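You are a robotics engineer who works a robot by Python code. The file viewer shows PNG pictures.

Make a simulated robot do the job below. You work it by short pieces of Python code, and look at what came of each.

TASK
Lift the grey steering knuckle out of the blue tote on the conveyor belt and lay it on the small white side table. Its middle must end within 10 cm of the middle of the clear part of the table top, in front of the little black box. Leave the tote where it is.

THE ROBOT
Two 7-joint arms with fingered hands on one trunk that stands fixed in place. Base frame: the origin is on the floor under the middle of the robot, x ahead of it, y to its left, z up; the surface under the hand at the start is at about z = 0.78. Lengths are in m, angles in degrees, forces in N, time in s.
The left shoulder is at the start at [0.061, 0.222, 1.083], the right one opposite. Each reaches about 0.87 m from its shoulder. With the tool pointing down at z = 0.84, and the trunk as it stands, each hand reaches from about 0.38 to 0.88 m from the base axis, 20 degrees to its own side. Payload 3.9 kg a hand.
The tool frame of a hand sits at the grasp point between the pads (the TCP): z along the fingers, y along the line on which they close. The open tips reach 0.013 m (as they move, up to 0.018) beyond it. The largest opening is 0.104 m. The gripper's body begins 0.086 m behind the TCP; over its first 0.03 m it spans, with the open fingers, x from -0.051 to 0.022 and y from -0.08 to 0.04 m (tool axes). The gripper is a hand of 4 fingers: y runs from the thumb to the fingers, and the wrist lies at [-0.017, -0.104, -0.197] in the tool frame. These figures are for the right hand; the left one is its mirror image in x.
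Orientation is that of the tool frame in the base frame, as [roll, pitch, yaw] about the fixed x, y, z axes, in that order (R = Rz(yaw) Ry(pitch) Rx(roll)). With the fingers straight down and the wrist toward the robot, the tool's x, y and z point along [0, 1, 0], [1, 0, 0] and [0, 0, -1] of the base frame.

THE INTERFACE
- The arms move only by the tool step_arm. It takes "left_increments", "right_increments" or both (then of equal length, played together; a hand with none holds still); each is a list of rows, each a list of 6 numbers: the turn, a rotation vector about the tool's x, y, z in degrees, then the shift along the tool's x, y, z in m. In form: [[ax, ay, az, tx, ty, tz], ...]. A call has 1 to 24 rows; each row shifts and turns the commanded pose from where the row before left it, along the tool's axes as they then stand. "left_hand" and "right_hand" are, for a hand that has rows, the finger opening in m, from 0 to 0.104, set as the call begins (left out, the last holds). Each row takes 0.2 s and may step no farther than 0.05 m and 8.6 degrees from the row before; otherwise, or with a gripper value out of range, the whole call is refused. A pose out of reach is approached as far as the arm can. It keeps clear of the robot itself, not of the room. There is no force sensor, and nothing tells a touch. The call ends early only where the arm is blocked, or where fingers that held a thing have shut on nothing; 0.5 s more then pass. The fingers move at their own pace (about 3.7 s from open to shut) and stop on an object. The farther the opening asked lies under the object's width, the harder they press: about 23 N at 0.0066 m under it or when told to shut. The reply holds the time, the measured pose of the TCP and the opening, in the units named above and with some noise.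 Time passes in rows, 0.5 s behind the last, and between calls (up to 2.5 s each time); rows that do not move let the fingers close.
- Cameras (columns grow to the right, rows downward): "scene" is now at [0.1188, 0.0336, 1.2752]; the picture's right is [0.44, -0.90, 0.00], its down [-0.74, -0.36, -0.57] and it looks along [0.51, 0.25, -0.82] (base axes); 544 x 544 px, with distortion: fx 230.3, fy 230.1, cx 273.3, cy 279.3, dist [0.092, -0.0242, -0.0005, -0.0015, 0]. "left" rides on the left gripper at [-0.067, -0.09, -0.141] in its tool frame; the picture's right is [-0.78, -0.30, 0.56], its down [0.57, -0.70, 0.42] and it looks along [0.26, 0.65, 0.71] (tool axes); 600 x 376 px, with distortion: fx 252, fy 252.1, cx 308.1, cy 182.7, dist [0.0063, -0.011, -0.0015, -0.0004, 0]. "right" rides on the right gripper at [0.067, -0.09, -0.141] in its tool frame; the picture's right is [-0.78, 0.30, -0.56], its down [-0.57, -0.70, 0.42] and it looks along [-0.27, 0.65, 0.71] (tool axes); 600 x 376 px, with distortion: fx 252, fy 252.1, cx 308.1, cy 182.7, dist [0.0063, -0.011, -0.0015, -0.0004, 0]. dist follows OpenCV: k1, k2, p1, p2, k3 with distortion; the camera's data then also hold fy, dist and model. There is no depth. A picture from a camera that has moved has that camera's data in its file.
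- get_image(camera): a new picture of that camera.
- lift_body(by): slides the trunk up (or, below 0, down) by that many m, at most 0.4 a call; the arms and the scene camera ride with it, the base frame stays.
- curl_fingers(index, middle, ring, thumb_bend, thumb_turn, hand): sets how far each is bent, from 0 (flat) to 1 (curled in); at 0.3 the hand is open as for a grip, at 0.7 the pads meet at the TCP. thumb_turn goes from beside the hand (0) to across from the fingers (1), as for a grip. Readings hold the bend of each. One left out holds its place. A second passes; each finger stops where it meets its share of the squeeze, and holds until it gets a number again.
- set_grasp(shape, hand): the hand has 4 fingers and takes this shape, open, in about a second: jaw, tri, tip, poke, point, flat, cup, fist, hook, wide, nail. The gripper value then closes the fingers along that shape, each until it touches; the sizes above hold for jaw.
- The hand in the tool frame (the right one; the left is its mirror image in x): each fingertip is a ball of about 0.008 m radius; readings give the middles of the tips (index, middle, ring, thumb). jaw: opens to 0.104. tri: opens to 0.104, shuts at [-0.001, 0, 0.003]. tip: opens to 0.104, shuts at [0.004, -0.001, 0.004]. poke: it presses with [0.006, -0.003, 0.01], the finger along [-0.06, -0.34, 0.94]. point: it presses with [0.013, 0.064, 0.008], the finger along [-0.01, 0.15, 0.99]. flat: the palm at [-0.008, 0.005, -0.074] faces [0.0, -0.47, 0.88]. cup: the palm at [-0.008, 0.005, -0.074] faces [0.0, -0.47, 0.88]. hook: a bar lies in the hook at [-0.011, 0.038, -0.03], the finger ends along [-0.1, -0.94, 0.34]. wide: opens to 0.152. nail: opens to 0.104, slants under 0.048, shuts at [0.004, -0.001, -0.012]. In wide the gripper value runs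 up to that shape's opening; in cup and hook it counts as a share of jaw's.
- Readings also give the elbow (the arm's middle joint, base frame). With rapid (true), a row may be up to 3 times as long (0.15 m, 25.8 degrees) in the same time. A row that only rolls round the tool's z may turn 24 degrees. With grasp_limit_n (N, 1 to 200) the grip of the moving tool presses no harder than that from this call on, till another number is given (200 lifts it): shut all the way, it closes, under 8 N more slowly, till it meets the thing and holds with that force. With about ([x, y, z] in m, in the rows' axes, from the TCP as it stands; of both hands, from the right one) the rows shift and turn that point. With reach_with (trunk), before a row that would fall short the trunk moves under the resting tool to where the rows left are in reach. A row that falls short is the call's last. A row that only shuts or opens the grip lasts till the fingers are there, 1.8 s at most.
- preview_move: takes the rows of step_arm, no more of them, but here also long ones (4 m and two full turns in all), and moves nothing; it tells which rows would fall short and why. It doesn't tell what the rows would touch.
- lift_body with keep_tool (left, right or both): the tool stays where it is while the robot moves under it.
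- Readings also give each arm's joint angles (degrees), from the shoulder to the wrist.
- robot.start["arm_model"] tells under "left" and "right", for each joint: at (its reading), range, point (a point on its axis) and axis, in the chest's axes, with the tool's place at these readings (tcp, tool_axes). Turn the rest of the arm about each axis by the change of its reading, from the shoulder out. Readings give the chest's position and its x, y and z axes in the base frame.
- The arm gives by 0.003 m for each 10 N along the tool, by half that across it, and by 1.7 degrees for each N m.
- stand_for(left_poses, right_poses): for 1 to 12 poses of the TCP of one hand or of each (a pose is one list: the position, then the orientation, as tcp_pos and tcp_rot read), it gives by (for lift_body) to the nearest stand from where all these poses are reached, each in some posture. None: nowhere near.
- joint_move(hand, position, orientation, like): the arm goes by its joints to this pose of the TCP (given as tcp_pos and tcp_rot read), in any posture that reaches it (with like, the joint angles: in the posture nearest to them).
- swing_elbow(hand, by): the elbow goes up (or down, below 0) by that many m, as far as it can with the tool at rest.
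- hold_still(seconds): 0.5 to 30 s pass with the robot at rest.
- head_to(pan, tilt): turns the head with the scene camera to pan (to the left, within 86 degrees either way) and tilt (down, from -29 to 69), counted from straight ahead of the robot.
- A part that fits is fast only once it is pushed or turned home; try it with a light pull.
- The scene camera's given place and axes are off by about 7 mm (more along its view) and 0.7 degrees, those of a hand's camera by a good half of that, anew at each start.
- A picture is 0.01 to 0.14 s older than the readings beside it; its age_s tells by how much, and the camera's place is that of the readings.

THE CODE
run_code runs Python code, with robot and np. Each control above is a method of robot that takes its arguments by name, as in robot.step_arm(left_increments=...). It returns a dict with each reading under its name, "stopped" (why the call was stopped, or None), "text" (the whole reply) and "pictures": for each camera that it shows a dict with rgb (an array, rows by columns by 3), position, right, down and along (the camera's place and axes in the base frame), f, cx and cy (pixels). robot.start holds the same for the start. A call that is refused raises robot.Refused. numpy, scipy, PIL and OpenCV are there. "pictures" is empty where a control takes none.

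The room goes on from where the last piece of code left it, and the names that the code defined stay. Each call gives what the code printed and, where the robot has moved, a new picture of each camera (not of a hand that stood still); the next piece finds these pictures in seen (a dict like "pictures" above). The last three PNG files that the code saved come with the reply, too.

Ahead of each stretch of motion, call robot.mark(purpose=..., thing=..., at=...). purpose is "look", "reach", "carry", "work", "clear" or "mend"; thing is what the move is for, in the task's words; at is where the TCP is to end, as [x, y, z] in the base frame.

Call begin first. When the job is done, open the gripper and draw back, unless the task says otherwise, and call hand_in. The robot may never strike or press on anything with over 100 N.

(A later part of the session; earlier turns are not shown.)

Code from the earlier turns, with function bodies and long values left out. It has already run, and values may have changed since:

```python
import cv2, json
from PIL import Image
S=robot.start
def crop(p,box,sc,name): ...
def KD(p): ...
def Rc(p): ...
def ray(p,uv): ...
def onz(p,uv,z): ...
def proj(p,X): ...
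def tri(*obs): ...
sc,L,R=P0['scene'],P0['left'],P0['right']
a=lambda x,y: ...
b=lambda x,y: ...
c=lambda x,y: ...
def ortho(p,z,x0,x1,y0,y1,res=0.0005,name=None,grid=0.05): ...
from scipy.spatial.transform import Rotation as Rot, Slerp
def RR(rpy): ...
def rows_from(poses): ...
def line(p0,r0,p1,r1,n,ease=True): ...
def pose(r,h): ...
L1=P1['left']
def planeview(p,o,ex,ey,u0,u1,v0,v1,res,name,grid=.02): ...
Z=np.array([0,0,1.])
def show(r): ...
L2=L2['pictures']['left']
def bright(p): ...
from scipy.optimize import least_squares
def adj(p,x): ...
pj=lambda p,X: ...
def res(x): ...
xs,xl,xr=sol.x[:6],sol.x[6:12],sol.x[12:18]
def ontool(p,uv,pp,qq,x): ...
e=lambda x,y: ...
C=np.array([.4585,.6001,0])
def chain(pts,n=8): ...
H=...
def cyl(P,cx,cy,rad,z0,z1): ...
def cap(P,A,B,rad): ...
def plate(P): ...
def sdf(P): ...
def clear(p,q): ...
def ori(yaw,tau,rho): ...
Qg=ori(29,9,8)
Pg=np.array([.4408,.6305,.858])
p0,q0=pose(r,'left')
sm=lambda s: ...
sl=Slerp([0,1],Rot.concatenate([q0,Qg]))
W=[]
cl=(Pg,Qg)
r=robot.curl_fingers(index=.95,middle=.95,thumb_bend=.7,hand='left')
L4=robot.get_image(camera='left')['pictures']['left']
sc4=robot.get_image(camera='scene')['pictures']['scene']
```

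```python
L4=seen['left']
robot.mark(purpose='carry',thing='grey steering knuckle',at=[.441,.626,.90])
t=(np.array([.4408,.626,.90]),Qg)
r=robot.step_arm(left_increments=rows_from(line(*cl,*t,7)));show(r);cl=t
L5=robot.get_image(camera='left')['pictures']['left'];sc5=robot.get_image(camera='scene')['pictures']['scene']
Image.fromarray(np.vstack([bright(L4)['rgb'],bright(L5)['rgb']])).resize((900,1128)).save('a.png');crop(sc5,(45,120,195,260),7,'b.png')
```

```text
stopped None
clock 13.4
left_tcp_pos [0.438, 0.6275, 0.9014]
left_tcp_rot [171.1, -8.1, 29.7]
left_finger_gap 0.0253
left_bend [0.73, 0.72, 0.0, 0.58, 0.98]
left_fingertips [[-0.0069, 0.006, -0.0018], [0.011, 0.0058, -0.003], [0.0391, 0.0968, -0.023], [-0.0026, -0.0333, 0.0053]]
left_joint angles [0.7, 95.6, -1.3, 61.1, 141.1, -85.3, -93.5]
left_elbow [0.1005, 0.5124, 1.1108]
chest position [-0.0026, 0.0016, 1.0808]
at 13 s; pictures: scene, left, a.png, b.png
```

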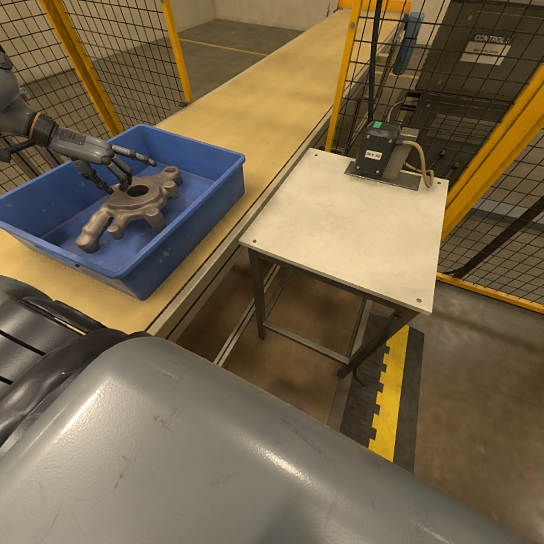

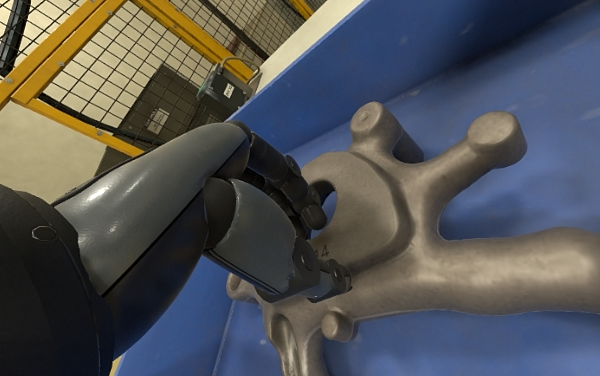

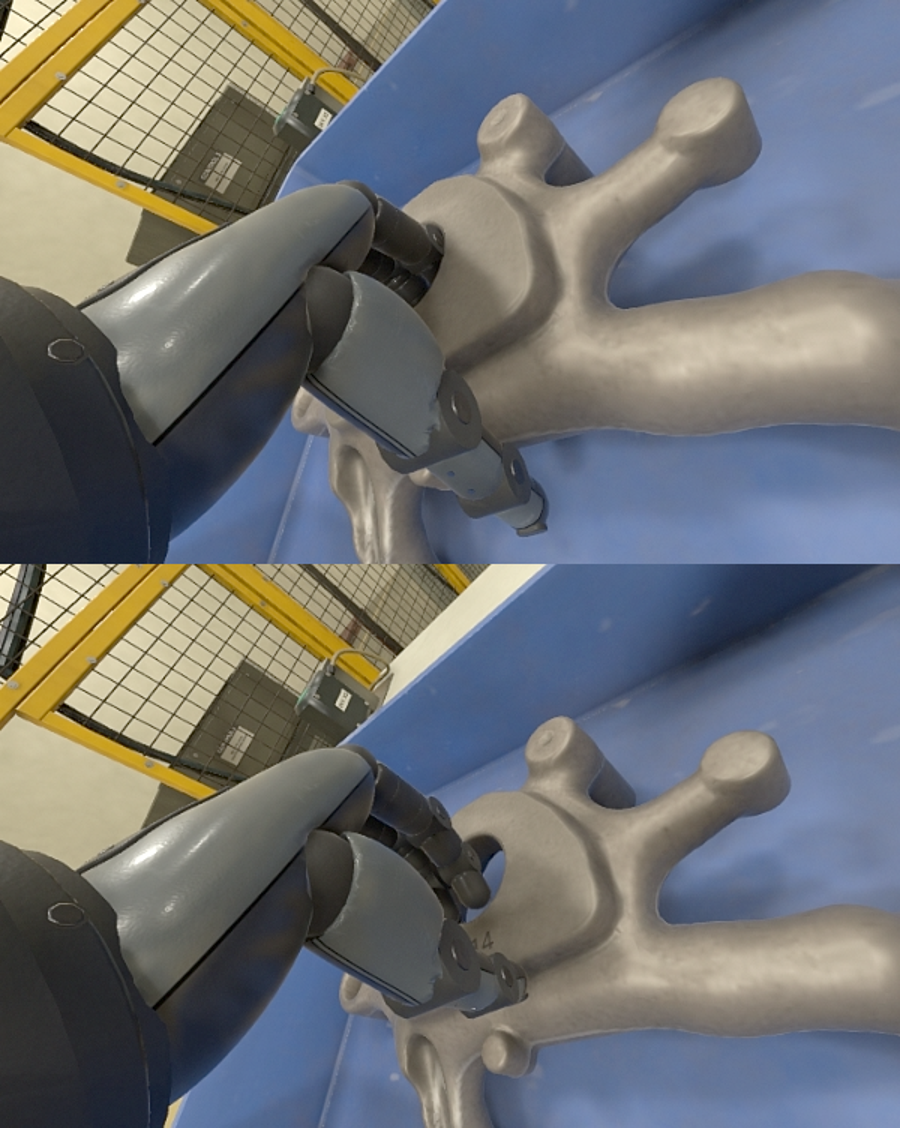

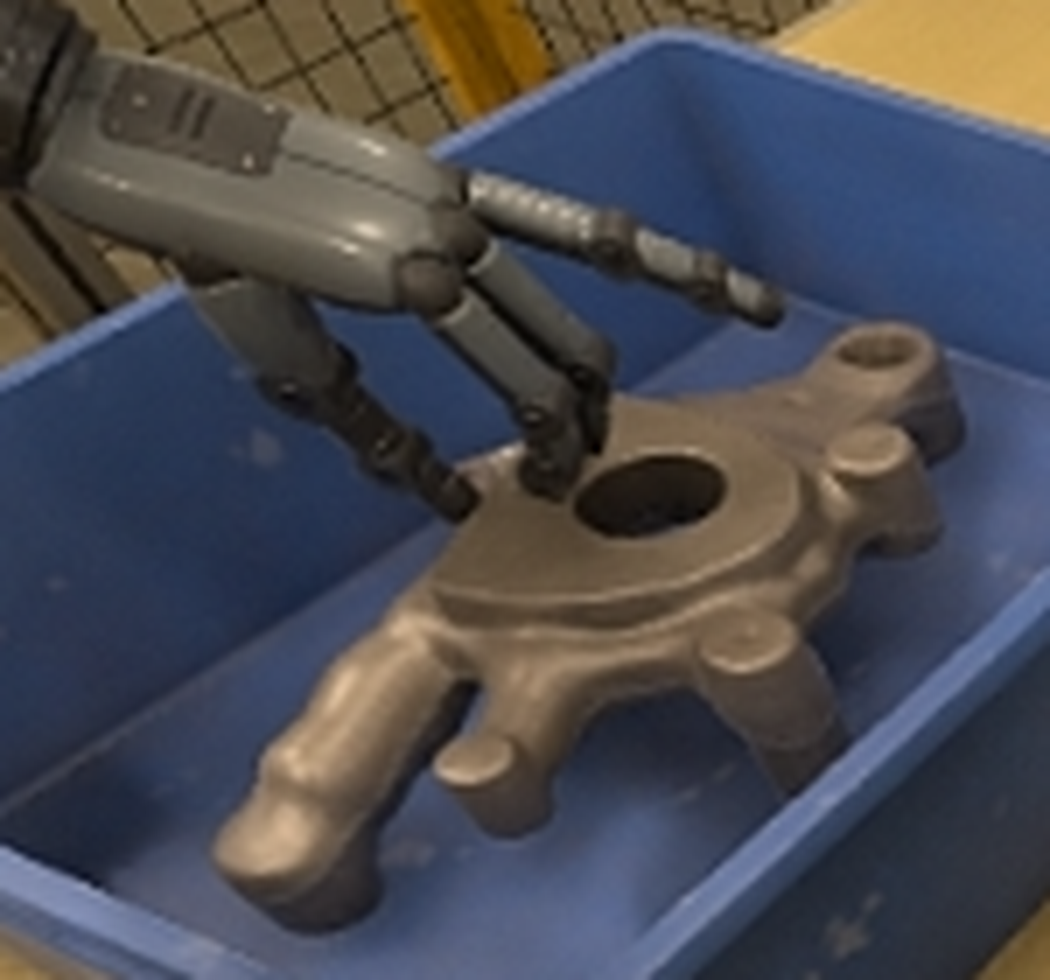

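```python
print(r['text'][-420:])
L6=robot.get_image(camera='left')['pictures']['left'];r5=r
ims=[]
for p_ in (L2,L1,L5):
    ims.append(cv2.resize(bright(p_)['rgb'][130:376,230:380],None,fx=3,fy=3,interpolation=cv2.INTER_CUBIC))
Image.fromarray(np.hstack(ims)).save('a.png')
p5,q5=pose(r5,'left');M=q5.as_matrix()
planeview(adj(L5,xl),p5,M[:,1],M[:,2],-.10,.06,-.11,.03,.0002,'b.png')
planeview(adj(sc5,xs),p5,M[:,1],M[:,2],-.12,.12,-.16,.04,.00025,'c.png')
```

```text
6], [-0.0353, 0.0603, 0.0005], [0.0005, -0.0596, 0.0011]]
right_joint angles: [68.4, 112.2, -50.9, 116.0, -72.0, 61.6, -167.4]
right_elbow: [0.0928, -0.4899, 1.1974]
left joints allow a turn about the tool's z of: [90.0, -10.0]
trunk travel left (down, up): [-0.534, 0.406]
chest position: [-0.0026, 0.0016, 1.0808]
chest axes: [[1.0, 0.001, 0.0007], [-0.001, 1.0, 0.0], [-0.0007, 0.0, 1.0]]
head pan, tilt: [26.0, 55.4]
at 13 s; pictures: a.png, b.png, c.png
```

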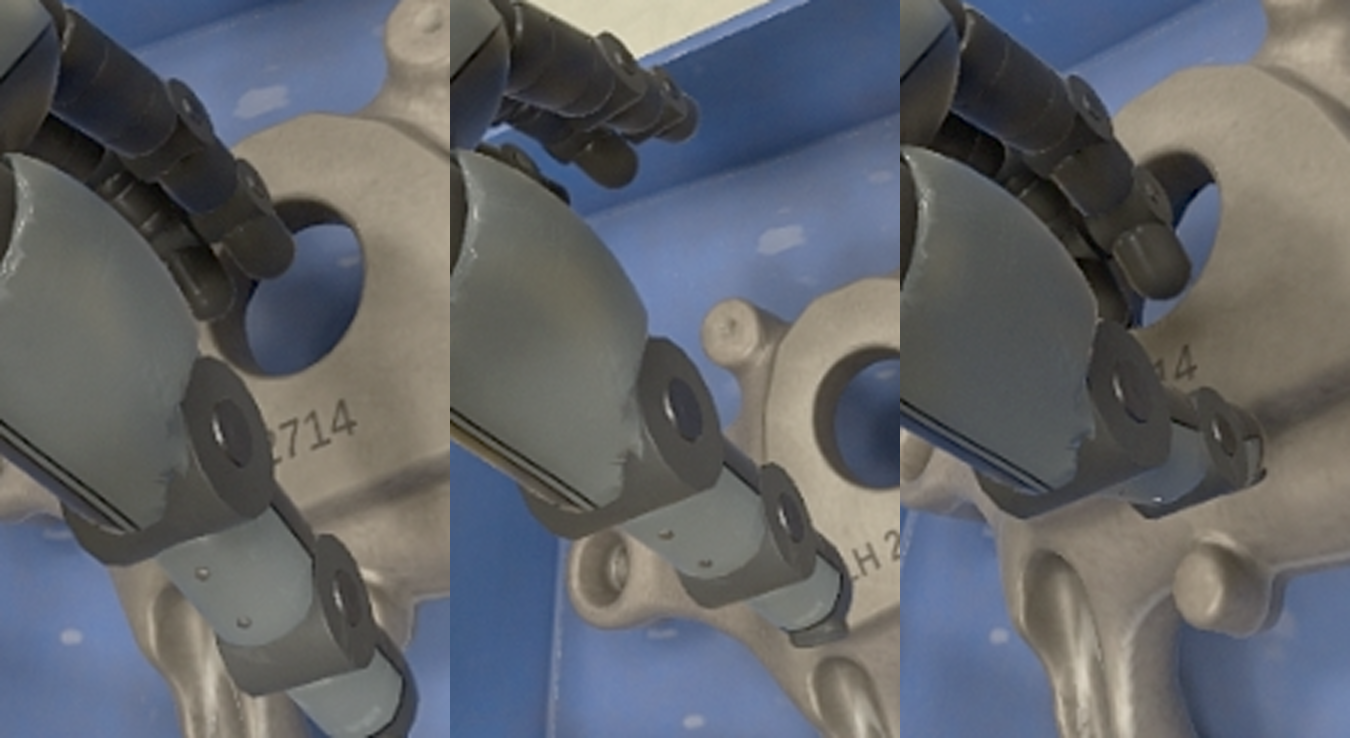

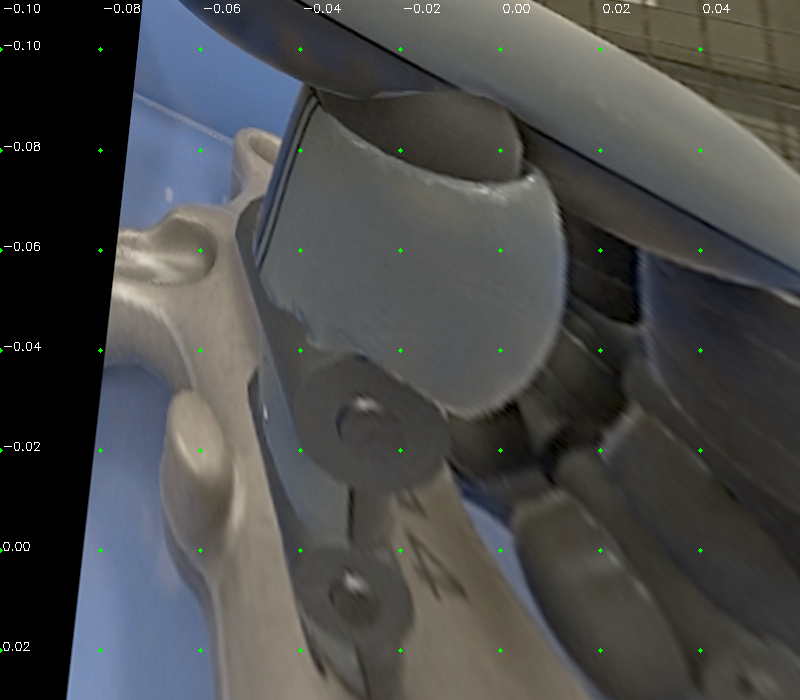

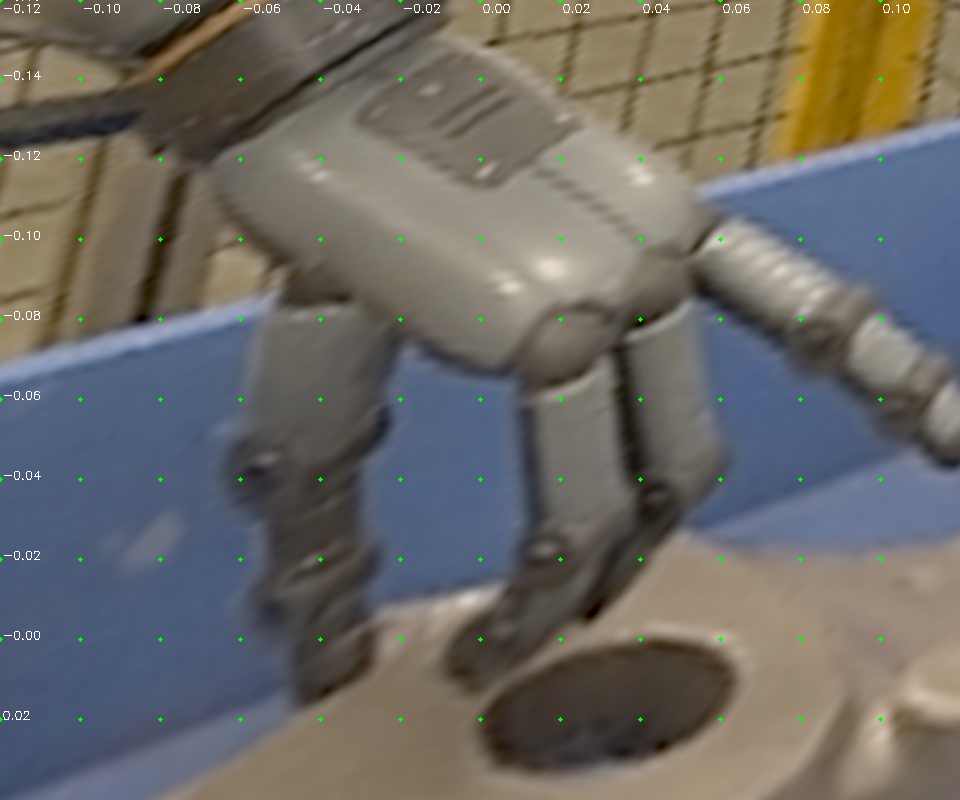

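```python
def intool(p,pp,qq):
    q=dict(p);q['position']=qq.inv().apply(np.array(p['position'])-pp)
    for k in('right','down','along'):q[k]=qq.inv().apply(np.array(p[k]))
    return q
p0_,q0_=pose(S,'left');scT=intool(adj(sc,xs),p0_,q0_);LT=intool(adj(L,xl),p0_,q0_)
f=lambda x,y:(x/7-.43,55+y/7-.43);g=lambda x,y:(230+(x%450)/3-.33,130+y/3-.33)
print('MCP .3',tri((scT,f(326,585)),(LT,g(679,408))));print('IP .3',tri((scT,f(385,761)),(LT,g(791,518))))
print('iPIP .3',tri((scT,f(733,497)),(LT,g(624,51))),'iDIP',tri((scT,f(815,600)),(LT,g(667,83))))
for n,uv,x in (('MCP.06',g(230,437),-.0135),('IP.06',g(345,600),-.011),('MCP.3',g(679,408),-.0135),('IP.3',g(791,518),-.011),('MCP.58',g(1130,393),-.0135),('IP.58',g(1224,438),-.011),('PIP.73',g(1092,107),-.018),('DIP.73',g(1157,202),-.016),('PIP.65',g(189,108),-.018),('DIP.65',g(253,184),-.016)):
    o,d=ray(LT,uv);print(n,o+d*(x-o[0])/d[0])
planeview(scT,np.zeros(3),np.array([0,1,0.]),np.array([0,0,1.]),-.10,.10,-.14,.03,.0002,'a.png',grid=.01)
for yw,tau in ((190,17),(185,10),(175,10)):
    W=[pose(r5,'left'),(np.array([.445,.625,.97]),ori(50,8,4)),(np.array([.45,.63,.97]),ori(120,8,0)),(np.array([.455,.64,.96]),ori(yw,tau,0)),(np.array([.455,.64,.835]),ori(yw,tau,0)),(np.array([.455,.62,1.02]),ori(yw,tau,0))]
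    for yw2 in (190,150,110):
        W2=W+[(np.array([.73,.10,1.02]),ori(yw2,tau,0)),(np.array([.73,.10,.82]),ori(yw2,tau,0))]
        print(yw,tau,yw2,robot.preview_move(left_increments=rows_from(W2))['text'].split('\n')[0])
```

```text
MCP .3 (array([-0.0132, -0.0434, -0.051 ]), [0.0004, 0.0004])
IP .3 (array([-0.0091, -0.0547, -0.0189]), [0.0005, 0.0005])
iPIP .3 (array([-0.0208,  0.0428, -0.0382]), [0.0001, 0.0001]) iDIP (array([-0.0186,  0.0513, -0.0129]), [0.0014, 0.0014])
MCP.06 [-0.0135 -0.0479 -0.0536]
IP.06 [-0.011  -0.0673 -0.0319]
MCP.3 [-0.0135 -0.0431 -0.0514]
IP.3 [-0.011  -0.0553 -0.0228]
MCP.58 [-0.0135 -0.0404 -0.0497]
IP.58 [-0.011  -0.0408 -0.0171]
PIP.73 [-0.018   0.0296 -0.0337]
DIP.73 [-0.016   0.013  -0.0143]
PIP.65 [-0.018   0.028  -0.0355]
DIP.65 [-0.016   0.0198 -0.012 ]
190 17 190 left hand would fall short: row 6, 7 (row 6: joint 6 at its end (1 is at the shoulder); short by 0.095 m and 0.0 degrees; no clear posture reaches the last pose from here; with reach_with the robot looks for a place from which the rows are in reach)
190 17 150 every row is in reach
190 17 110 every row is in reach
185 10 190 left hand would fall short: row 6, 7 (row 6: joint 6 at its end (1 is at the shoulder); short by 0.086 m and 0.0 degrees; no clear posture reaches the last pose from here; with reach_with the robot looks for a place from which the rows are in reach)
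185 10 150 every row is in reach
185 10 110 every row is in reach
175 10 190 left hand would fall short: row 6, 7 (row 6: joint 6 at its end (1 is at the shoulder); short by 0.081 m and 2.0 degrees; no clear posture reaches the last pose from here; with reach_with the robot looks for a place from which the rows are in reach)
175 10 150 every row is in reach
175 10 110 every row is in reach
at 13 s; pictures: scene, a.png
```

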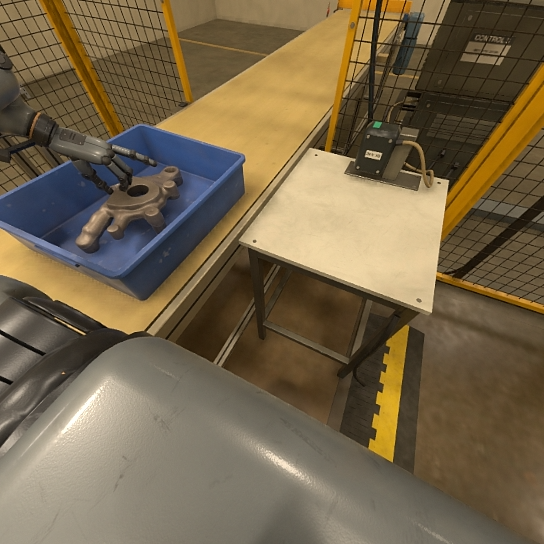

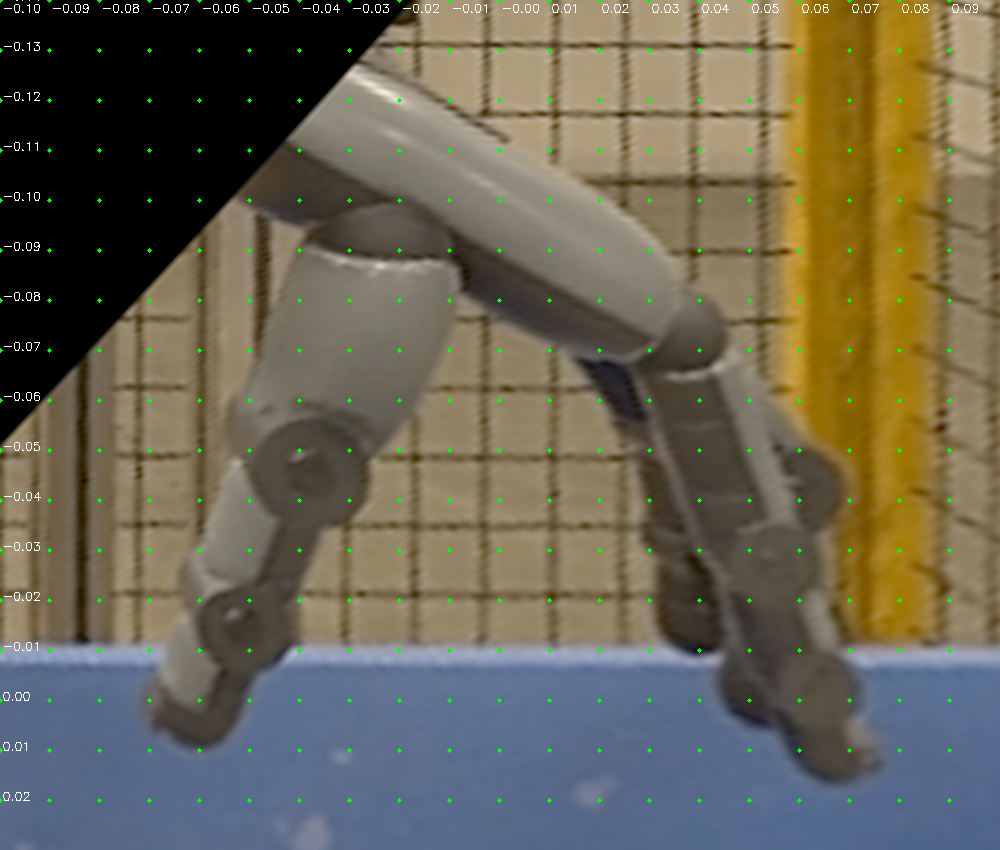

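```python
def trap(n,k):
    v=np.minimum(np.minimum((np.arange(n)+.5)/k,(n-np.arange(n)-.5)/k),1);return np.r_[0,np.cumsum(v)]/v.sum()
YW,TAU=190,18;QA=ori(YW,TAU,0);uA=np.array([np.cos(np.radians(YW-90)),np.sin(np.radians(YW-90)),0])
mcp=np.array([0,-.043,-.051])
PA=C-.003*uA+Z*(.889-.016)-QA.apply(mcp);print('grasp TCP',PA)
Ph=PA.copy();Ph[2]=.945
W=[]
for i,s in enumerate(trap(24,3.5)):
    k=i/24;p=cl[0]+(Ph-cl[0])*s;p[2]=cl[0][2]+(.965-cl[0][2])*sm(k/.25)+(Ph[2]-.965)*sm((k-.7)/.3)
    W.append((p,ori(29+(YW-29)*s,9+(TAU-9)*s,8*(1-s))))
rw=rows_from(W);print(max(np.linalg.norm(x[:3]) for x in rw))
pv=robot.preview_move(left_increments=rw)['text'];print(pv)
if pv.startswith('every'):
    robot.mark(purpose='mend',thing='grey steering knuckle',at=[float(v) for v in Ph])
    r=robot.curl_fingers(index=.15,middle=.04,ring=.17,thumb_bend=.33,hand='left');show(r)
    r=robot.step_arm(left_increments=rw);show(r);cl=W[-1];print(Ph,QA.as_euler('xyz',degrees=True))
```

```text
grasp TCP [0.4492 0.6529 0.8378]
7.787441750431057
every row is in reach
left fingertips at the last pose, as now bent (base frame): [[0.453, 0.659, 0.949], [0.436, 0.656, 0.95], [0.394, 0.73, 0.997], [0.455, 0.624, 0.93]]
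stopped None
clock 14.7
left_tcp_pos [0.4398, 0.6259, 0.8993]
left_tcp_rot [170.9, -7.8, 29.7]
left_finger_gap 0.0906
left_bend [0.39, 0.37, 0.17, 0.36, 0.98]
left_fingertips [[-0.0112, 0.048, 0.0039], [0.0115, 0.0505, 0.0072], [0.0378, 0.0764, -0.0068], [-0.0015, -0.0572, 0.0024]]
left_joint angles [0.7, 95.4, -1.3, 61.1, 141.1, -85.2, -93.5]
left_elbow [0.1025, 0.513, 1.1091]
chest position [0.0005, 0.0005, 1.081]
stopped None
clock 20.0
left_tcp_pos [0.4475, 0.6537, 0.9459]
left_tcp_rot [162.0, -0.3, -169.7]
left_finger_gap 0.1217
left_bend [0.15, 0.04, 0.17, 0.32, 0.98]
left_fingertips [[-0.0141, 0.0788, -0.0078], [0.0107, 0.0998, -0.0136], [0.0378, 0.0764, -0.0068], [-0.0015, -0.0572, 0.0024]]
left_joint angles [-42.7, 118.3, 22.1, 101.7, 62.1, -89.8, 122.1]
left_elbow [0.121, 0.4827, 1.1995]
chest position [0.0005, 0.0003, 1.081]
[0.4492 0.6529 0.945 ] [ 162.    0. -170.]
at 20 s; pictures: scene, left
```

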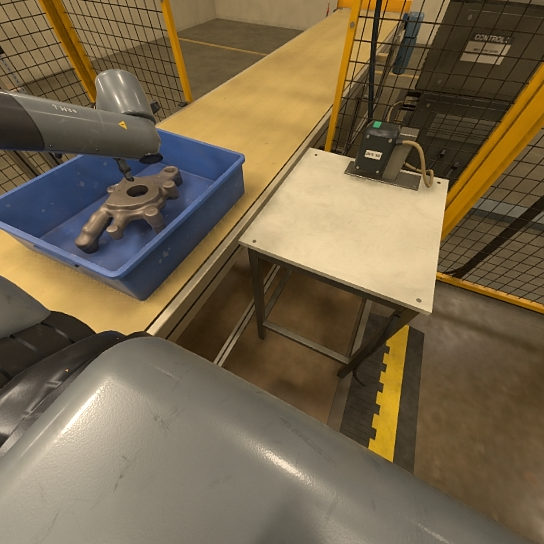

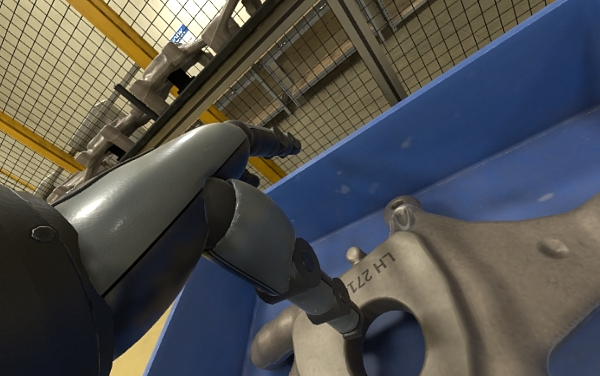

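```python
L7=seen['left'];sc7=seen['scene'];p7,q7=pose(r,'left');T7=p7+q7.apply(r['left_fingertips']);print(T7)
ortho(bright(adj(L7,xl)),.889,.36,.62,.54,.80,res=.00025,name='a.png',grid=.02)
ortho(bright(adj(sc7,xs)),.889,.30,.62,.48,.74,res=.0003,name='b.png',grid=.02)
crop(bright(sc7),(0,50,220,280),5,'c.png')
print('small boss',tri((adj(L7,xl),(353,251.5)),(adj(L1,xl),(408,352))))
print('steer end',tri((adj(L7,xl),(399,202)),(adj(sc,xs),a(450,312))))
print('left rim',onz(adj(L7,xl),(400,103),.92),onz(adj(L7,xl),(290,174),.92))
print('tips at grasp',PA+QA.apply(r['left_fingertips']),'wrist',PA+QA.apply([.017,-.104,-.197]),'cam',PA+QA.apply([-.067,-.09,-.141]))
ft=r['left_fingertips']
H={'th':chain([[0,-.024,-.093,.015],[0,-.032,-.072,.0175],[0,-.043,-.051,.015],[0,-.054,-.019,.011],[*ft[3],.0085]]),
'ix':chain([[-.012,.031,-.077,.0095],[*ft[0],.008]]),'md':chain([[.011,.034,-.077,.0095],[*ft[1],.008]]),'rg':chain([[.033,.03,-.078,.0095],[*ft[2],.008]])}
for h in (0,.01,.02,.04,.06):print(h,{k:round(v,4) for k,v in clear(PA+Z*h,QA).items()})
```

```text
[[0.4486 0.7276 0.9776]
 [0.421  0.7411 0.9897]
 [0.3978 0.7164 0.9762]
 [0.4585 0.6012 0.9259]]
small boss (array([0.4377, 0.6825, 0.8752]), [0.0007, 0.0007])
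steer end (array([0.4841, 0.7558, 0.8322]), [0.001, 0.001])
left rim [0.5382 0.7972 0.92  ] [0.3861 0.7978 0.92  ]
tips at grasp [[0.4505 0.7268 0.8696]
 [0.4229 0.7404 0.8816]
 [0.3997 0.7159 0.8679]
 [0.46   0.6004 0.8178]] wrist [0.4602 0.4926 0.993 ] cam [0.5376 0.5374 0.9441]
0 {'th': 0.0087, 'ix': 0.0115, 'md': 0.0182, 'rg': 0.0167}
0.01 {'th': 0.0087, 'ix': 0.0188, 'md': 0.0266, 'rg': 0.0238}
0.02 {'th': 0.009, 'ix': 0.0257, 'md': 0.0356, 'rg': 0.0295}
0.04 {'th': 0.0111, 'ix': 0.0408, 'md': 0.0537, 'rg': 0.0432}
0.06 {'th': 0.014, 'ix': 0.0563, 'md': 0.0719, 'rg': 0.0577}
at 20 s; pictures: a.png, b.png, c.png
```

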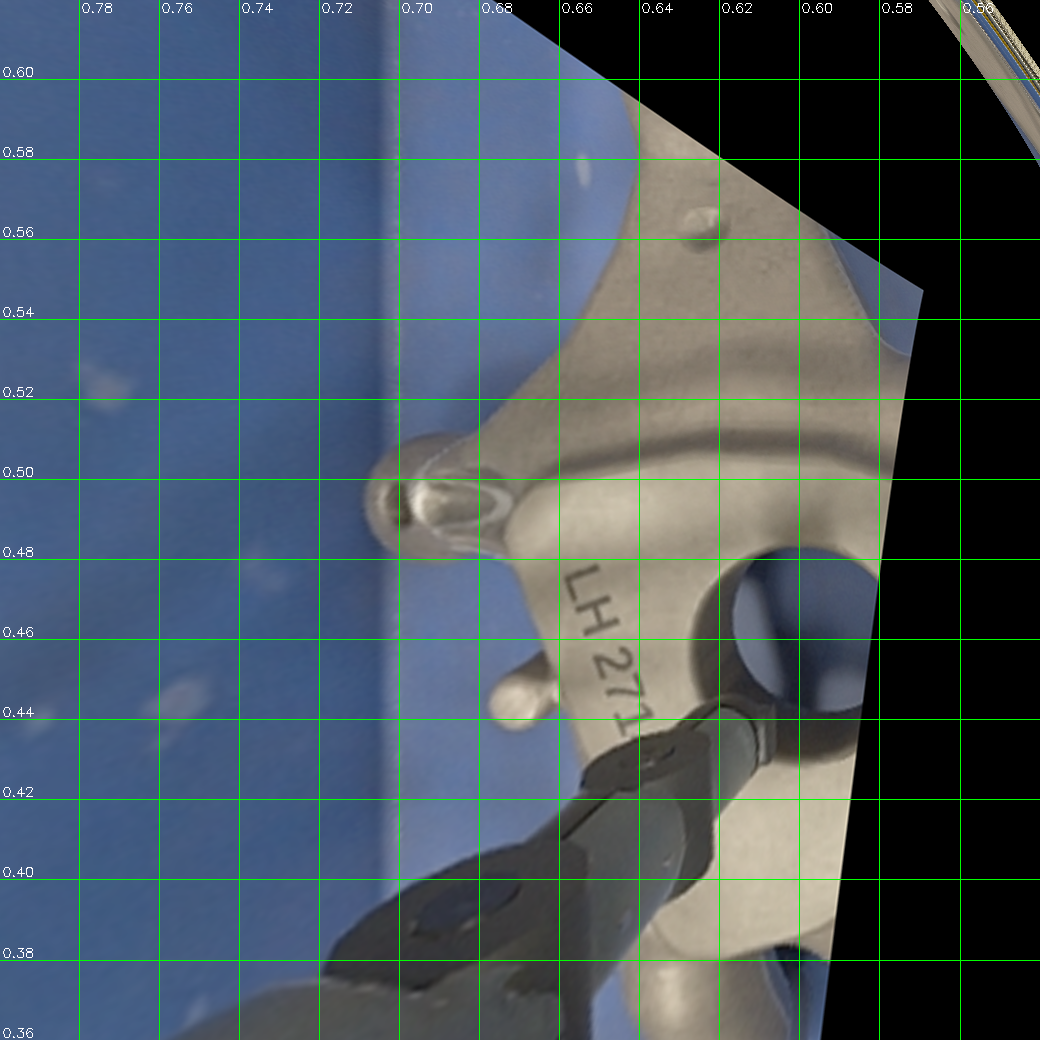

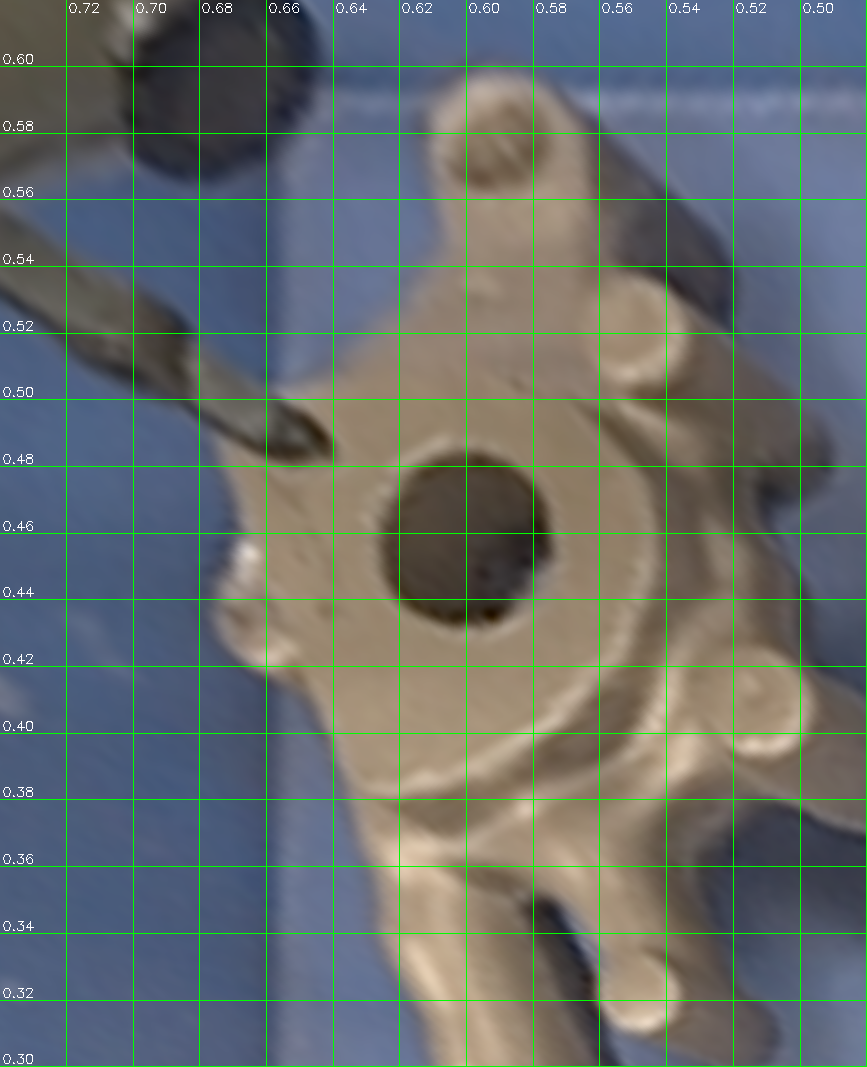

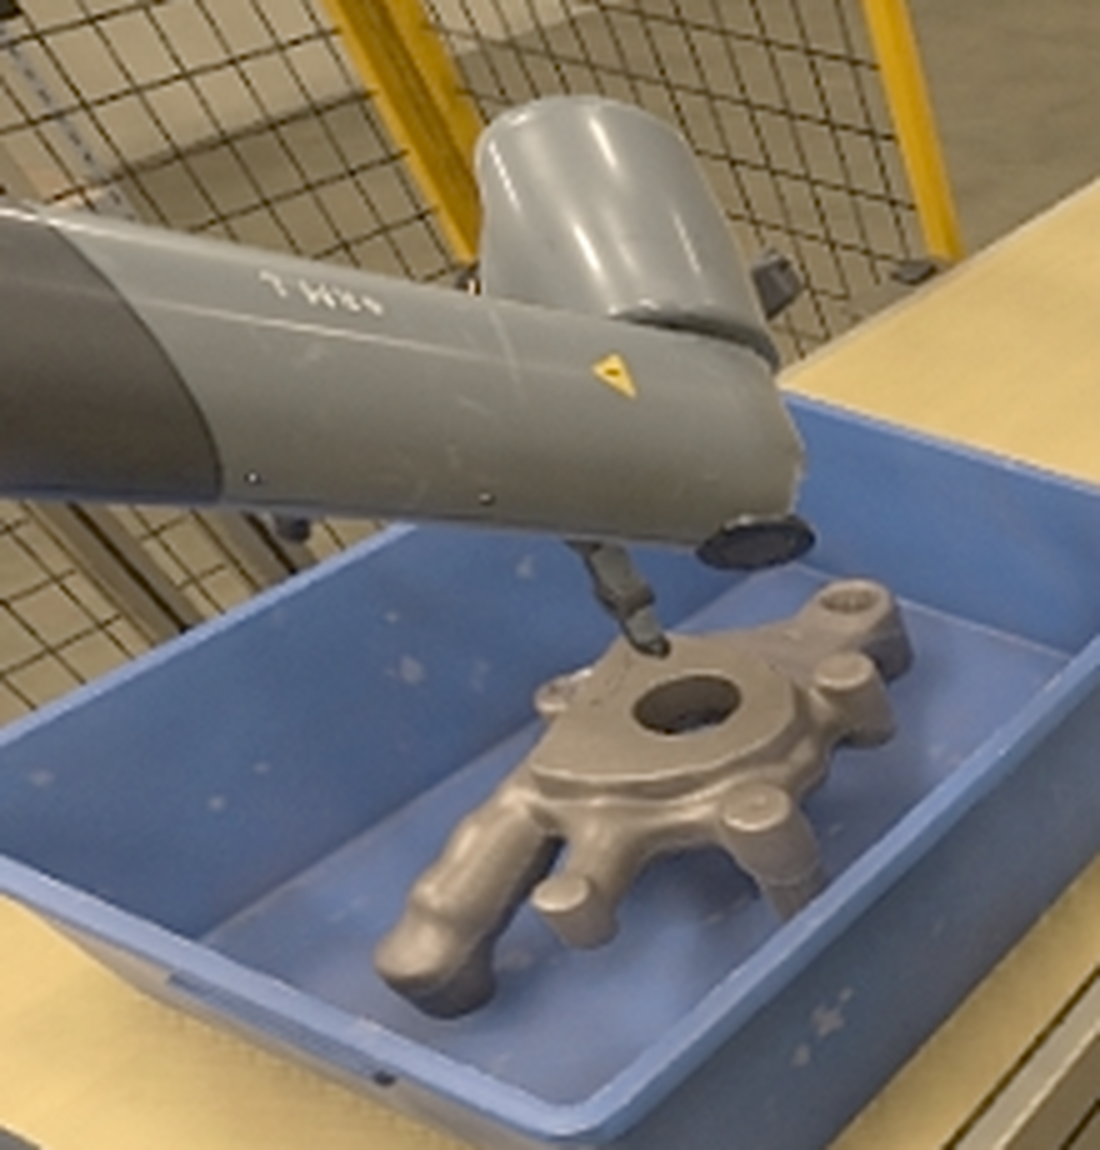

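```python
AM=S['arm_model']['left']
def fk(j,chest=np.array([.001,0,1.081])):
    pts=np.array(AM['point']+[AM['tcp']]);ax=np.array(AM['axis']);TA=np.array(AM['tool_axes'])
    for i in range(7):
        q=Rot.from_rotvec(ax[i]/np.linalg.norm(ax[i])*np.radians(j[i]-AM['at'][i]))
        pts[i+1:]=pts[i]+q.apply(pts[i+1:]-pts[i]);TA=q.apply(TA)
        if i<6: ax[i+1:]=q.apply(ax[i+1:])
    return pts+chest,ax,Rot.from_matrix(TA.T)
j7=np.array(r['left_joint angles']);pts,ax,qq=fk(j7);print(pts,ax,qq.as_euler('xyz',degrees=True))
s7=adj(sc7,xs);o,d=ray(s7,(755/5-.4,50+542/5-.4))
A=np.c_[ax[5],-d];t_=np.linalg.lstsq(A,o-pts[5],rcond=None);print('cap along joint 6',t_[0],np.sqrt(t_[1]),pts[5]+ax[5]*t_[0][0])
im=cv2.resize(bright(sc7)['rgb'][50:280,0:220],None,fx=5,fy=5,interpolation=cv2.INTER_CUBIC)
def dot(X,col=(0,255,0)):
    for uv in proj(s7,X): cv2.circle(im,(int((uv[0]+.5)*5),int((uv[1]-50+.5)*5)),3,col,-1)
dot(pts[5]+np.outer(np.arange(-.1,.11,.02),ax[5]))
e1=np.cross(ax[5],[0,0,1]);e1/=np.linalg.norm(e1);e2=np.cross(ax[5],e1);th=np.linspace(0,6.28,30)
dot(pts[5]+ax[5]*t_[0][0]+.025*(np.outer(np.cos(th),e1)+np.outer(np.sin(th),e2)),(255,0,0))
dot(pts[4]-np.outer(np.arange(0,.26,.02),ax[4]),(0,255,255))
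Image.fromarray(im).save('a.png')
```

```text
[[0.0708 0.1533 1.0811]
 [0.057  0.2212 1.0863]
 [0.0683 0.2989 1.1232]
 [0.1224 0.4813 1.1986]
 [0.2284 0.4917 1.1607]
 [0.4607 0.4932 1.1011]
 [0.4526 0.5375 1.0696]
 [0.448  0.6535 0.9463]] [[ 0.     -0.9553 -0.2957]
 [ 0.735   0.2005 -0.6477]
 [-0.1306 -0.8955 -0.4255]
 [-0.3398  0.4437 -0.8293]
 [-0.8856  0.1461  0.441 ]
 [-0.4389 -0.5739 -0.6913]
 [ 0.1491 -0.8053  0.5738]] [ 162.0175   -0.2606 -169.6936]
cap along joint 6 [0.0954 0.5711] [0.001] [0.4189 0.4384 1.0352]
at 20 s; pictures: a.png
```

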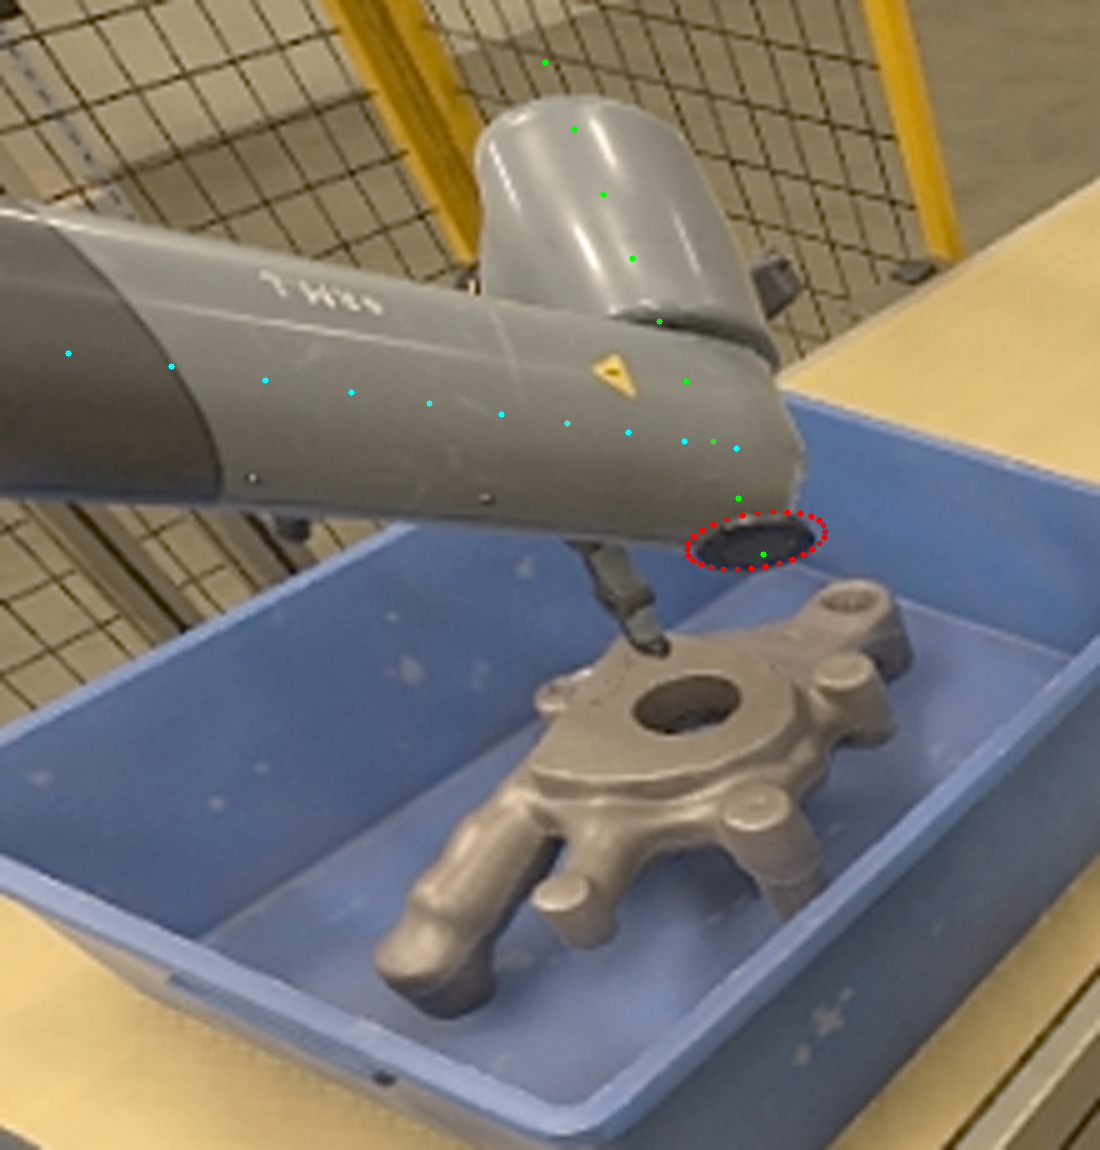

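```python
sA,LA,RA=adj(sc,xs),adj(L,xl),adj(R,xr)
fr=tri((sA,a(972,183)),(LA,(333,72)),(RA,(62,27)));nr=tri((sA,a(462,668)),(LA,(586,366)));print(fr,nr)
ortho(bright(LA),.921,.2,.72,.34,.50,res=.0005,name='a.png',grid=.02)
def ik(p,q,ez,j0,chest=np.array([.001,0,1.081])):
    def f_(j):
        pts,ax,qq=fk(j,chest);return np.r_[pts[7]-p,(qq.inv()*q).as_rotvec()*.2,(pts[3][2]-ez)*.3]
    o=least_squares(f_,j0);return o.x,o.cost
rim=np.vstack([np.linspace([.225,.418,.923],[.69,.418,.923],100),np.linspace([.232,.41,.923],[.232,.79,.923],80)])
def armclear(j):
    pts,ax,_=fk(j);v=rim-pts[5];al=v@ax[5];ra=np.linalg.norm(v-np.outer(al,ax[5]),axis=1)
    d1=np.hypot(np.maximum(al-.097,0),np.maximum(ra-.026,0)).min()
    d2=cap(rim,pts[4],pts[5]+ax[5]*.062,.042).min()
    return round(d1,4),round(d2,4),pts[5]+ax[5]*.095
for tau in (18,14,10):
  q=ori(YW,tau,0);p=C-.003*uA+Z*(.889-.016)-q.apply(mcp)
  for ez in (1.2,1.16,1.12,1.08):
    j,cst=ik(p,q,ez,j7);print(tau,ez,j.round(0),armclear(j))
```

```text
(array([0.6979, 0.4069, 0.9187]), [0.0024, 0.0037, 0.0033]) (array([0.2176, 0.4059, 0.9167]), [0.0034, 0.0034])
18 1.2 [-63. 131.  22.  98.  65. -74. 138.] (np.float64(0.0121), np.float64(0.0134), array([0.3978, 0.4439, 0.9399]))
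18 1.16 [-96. 123.  62.  95.  54. -83. 132.] (np.float64(0.0086), np.float64(0.0101), array([0.4044, 0.4416, 0.9349]))
18 1.12 [-144.  124.  116.   94.   43.  -89.  127.] (np.float64(0.0056), np.float64(0.0071), array([0.4122, 0.4394, 0.93  ]))
18 1.08 [-166.  131.  144.   94.   33.  -94.  120.] (np.float64(0.0033), np.float64(0.0045), array([0.4211, 0.4377, 0.9254]))
14 1.2 [-62. 129.  22.  98.  68. -72. 135.] (np.float64(0.0205), np.float64(0.022), array([0.4002, 0.4475, 0.9471]))
14 1.16 [-97. 122.  65.  95.  57. -81. 130.] (np.float64(0.0175), np.float64(0.0191), array([0.4065, 0.4452, 0.943 ]))
14 1.12 [-148.  123.  121.   94.   45.  -87.  125.] (np.float64(0.015), np.float64(0.0162), array([0.4141, 0.443 , 0.9387]))
14 1.08 [-168.  131.  148.   94.   36.  -92.  119.] (np.float64(0.0132), np.float64(0.0137), array([0.4228, 0.4413, 0.9347]))
10 1.2 [-61. 128.  22.  97.  71. -70. 132.] (np.float64(0.0292), np.float64(0.0308), array([0.4028, 0.4514, 0.9543]))
10 1.16 [-99. 121.  68.  95.  60. -79. 128.] (np.float64(0.0269), np.float64(0.0282), array([0.4088, 0.4492, 0.9509]))
10 1.12 [-152.  123.  126.   94.   48.  -86.  123.] (np.float64(0.0249), np.float64(0.0257), array([0.4161, 0.4472, 0.9473]))
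10 1.08 [-170.  131.  151.   94.   39.  -91.  117.] (np.float64(0.0236), np.float64(0.0234), array([0.4245, 0.4454, 0.9439]))
at 20 s; pictures: a.png
```

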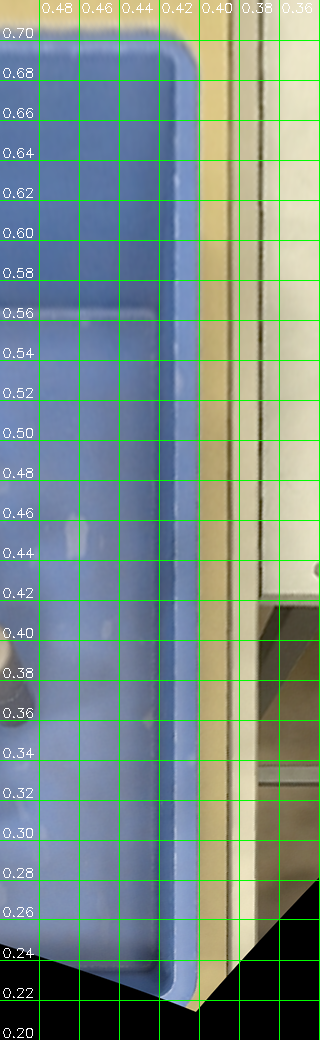

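```python
C=np.array([.4575,.600,0]);TAU=14;QA=ori(YW,TAU,0);PA=C-.005*uA+Z*(.889-.016)-QA.apply(mcp);print(PA)
for h in (0,.01,.02,.04,.06):print(h,{k:round(v,4) for k,v in clear(PA+Z*h,QA).items()})
sl=Slerp([0,1],Rot.concatenate([cl[1],QA]))
W=[(cl[0]+(PA-cl[0])*np.array([sm(s/.4),sm(s/.4),sm(s)]),sl(sm(s/.4))) for s in np.linspace(0,1,12)]
rw=rows_from(W);pv=robot.preview_move(left_increments=rw)['text'];print(pv)
if pv.startswith('every'):
    robot.mark(purpose='reach',thing='grey steering knuckle',at=[float(v) for v in PA])
    r=robot.step_arm(left_increments=rw);show(r);cl=W[-1];print(armclear(np.array(r['left_joint angles'])))
```

```text
[0.449  0.6483 0.8339]
0 {'th': 0.0067, 'ix': 0.0065, 'md': 0.0115, 'rg': 0.0115}
0.01 {'th': 0.0067, 'ix': 0.0127, 'md': 0.0199, 'rg': 0.0191}
0.02 {'th': 0.0069, 'ix': 0.0189, 'md': 0.0284, 'rg': 0.025}
0.04 {'th': 0.0075, 'ix': 0.033, 'md': 0.0458, 'rg': 0.037}
0.06 {'th': 0.0095, 'ix': 0.0476, 'md': 0.0634, 'rg': 0.0503}
every row is in reach
left fingertips at the last pose, as now bent (base frame): [[0.447, 0.724, 0.861], [0.42, 0.738, 0.872], [0.398, 0.713, 0.859], [0.457, 0.594, 0.818]]
stopped None
clock 22.6
left_tcp_pos [0.4468, 0.6481, 0.8334]
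left_tcp_rot [165.9, -0.2, -169.7]
left_finger_gap 0.1218
left_bend [0.15, 0.04, 0.17, 0.32, 0.98]
left_fingertips [[-0.0141, 0.0788, -0.0078], [0.0107, 0.0998, -0.0136], [0.0378, 0.0764, -0.0068], [-0.0015, -0.0572, 0.0024]]
left_joint angles [-59.5, 131.1, 18.8, 98.7, 69.4, -70.9, 136.0]
left_elbow [0.1755, 0.4595, 1.2042]
chest position [0.0002, -0.0002, 1.0825]
(np.float64(0.0182), np.float64(0.0197), array([0.3979, 0.445 , 0.9471]))
at 23 s; pictures: scene, left
```

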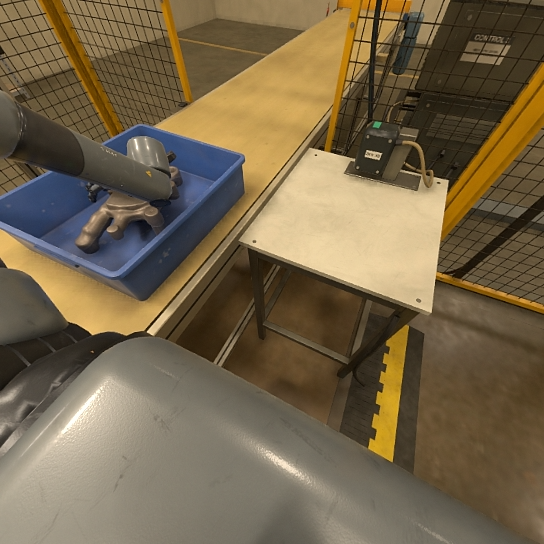

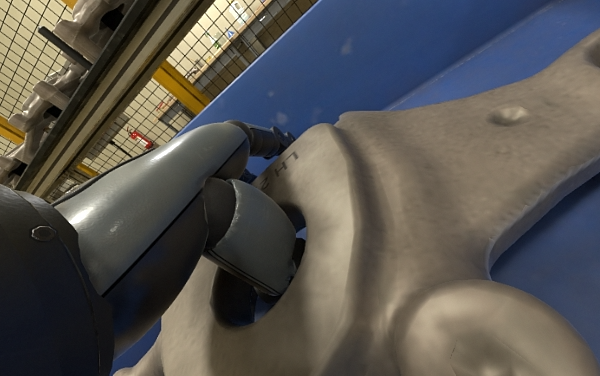

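```python
L8=seen['left']
r=robot.curl_fingers(index=.42,middle=.35,ring=.47,thumb_bend=.97,hand='left');show(r)
r=robot.hold_still(seconds=1.5);show(r)
```

```text
stopped None
clock 23.8
left_tcp_pos [0.4469, 0.6449, 0.8324]
left_tcp_rot [164.8, -0.3, -170.1]
left_finger_gap 0.0551
left_bend [0.22, 0.27, 0.37, 0.83, 0.97]
left_fingertips [[-0.0126, 0.0691, -0.002], [0.0102, 0.065, 0.0059], [0.0337, 0.0499, 0.002], [-0.0077, -0.001, 0.0014]]
left_joint angles [-59.9, 131.7, 18.5, 99.3, 68.3, -71.1, 137.3]
left_elbow [0.1759, 0.4558, 1.2048]
chest position [0.0009, -0.0009, 1.0815]
stopped None
clock 25.3
left_tcp_pos [0.4462, 0.6465, 0.8309]
left_tcp_rot [164.2, -0.3, -170.2]
left_finger_gap 0.0509
left_bend [0.22, 0.29, 0.38, 0.79, 0.97]
left_fingertips [[-0.0126, 0.0691, -0.002], [0.0112, 0.06, 0.0053], [0.0344, 0.0485, 0.0017], [-0.009, 0.0032, -0.002]]
left_joint angles [-60.2, 132.1, 18.4, 99.3, 68.0, -71.3, 137.8]
left_elbow [0.1805, 0.4529, 1.2054]
chest position [0.0014, -0.0007, 1.0816]
at 25 s; pictures: scene, left
```

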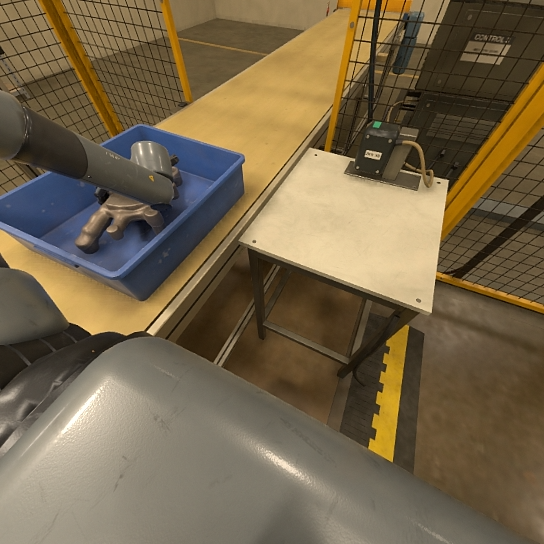

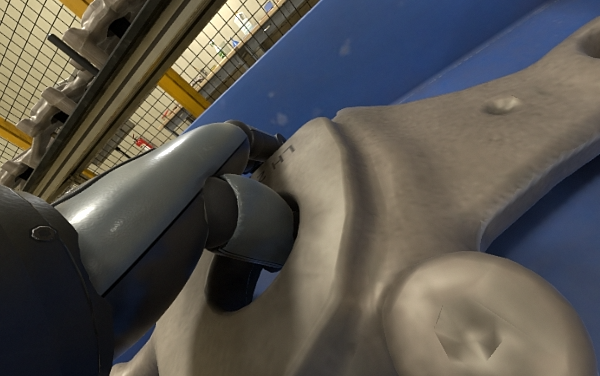

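```python
L9=seen['left'];r9=r
t=(PA+np.array([0,-.003,.035]),QA)
robot.mark(purpose='carry',thing='grey steering knuckle',at=[float(v) for v in t[0]])
r=robot.step_arm(left_increments=rows_from(line(*cl,*t,7)));show(r);cl=t;print(t[0])
L10=robot.get_image(camera='left')['pictures']['left'];sc10=robot.get_image(camera='scene')['pictures']['scene']
Image.fromarray(np.vstack([bright(L9)['rgb'],bright(L10)['rgb']])).resize((900,1128)).save('a.png');crop(bright(sc10),(45,120,195,260),7,'b.png')
```

```text
stopped None
clock 27.0
left_tcp_pos [0.4472, 0.65, 0.8558]
left_tcp_rot [165.8, -1.1, -169.9]
left_finger_gap 0.0521
left_bend [0.28, 0.3, 0.35, 0.75, 0.94]
left_fingertips [[-0.0131, 0.0615, 0.0009], [0.0111, 0.0596, 0.003], [0.0337, 0.0523, 0.0014], [-0.0111, -0.0045, 0.0013]]
left_joint angles [-50.3, 129.9, 13.3, 101.0, 70.5, -73.4, 132.9]
left_elbow [0.1635, 0.4569, 1.2185]
chest position [0.0022, 0.0032, 1.0811]
[0.449  0.6453 0.8689]
at 27 s; pictures: scene, right, left, a.png, b.png
```

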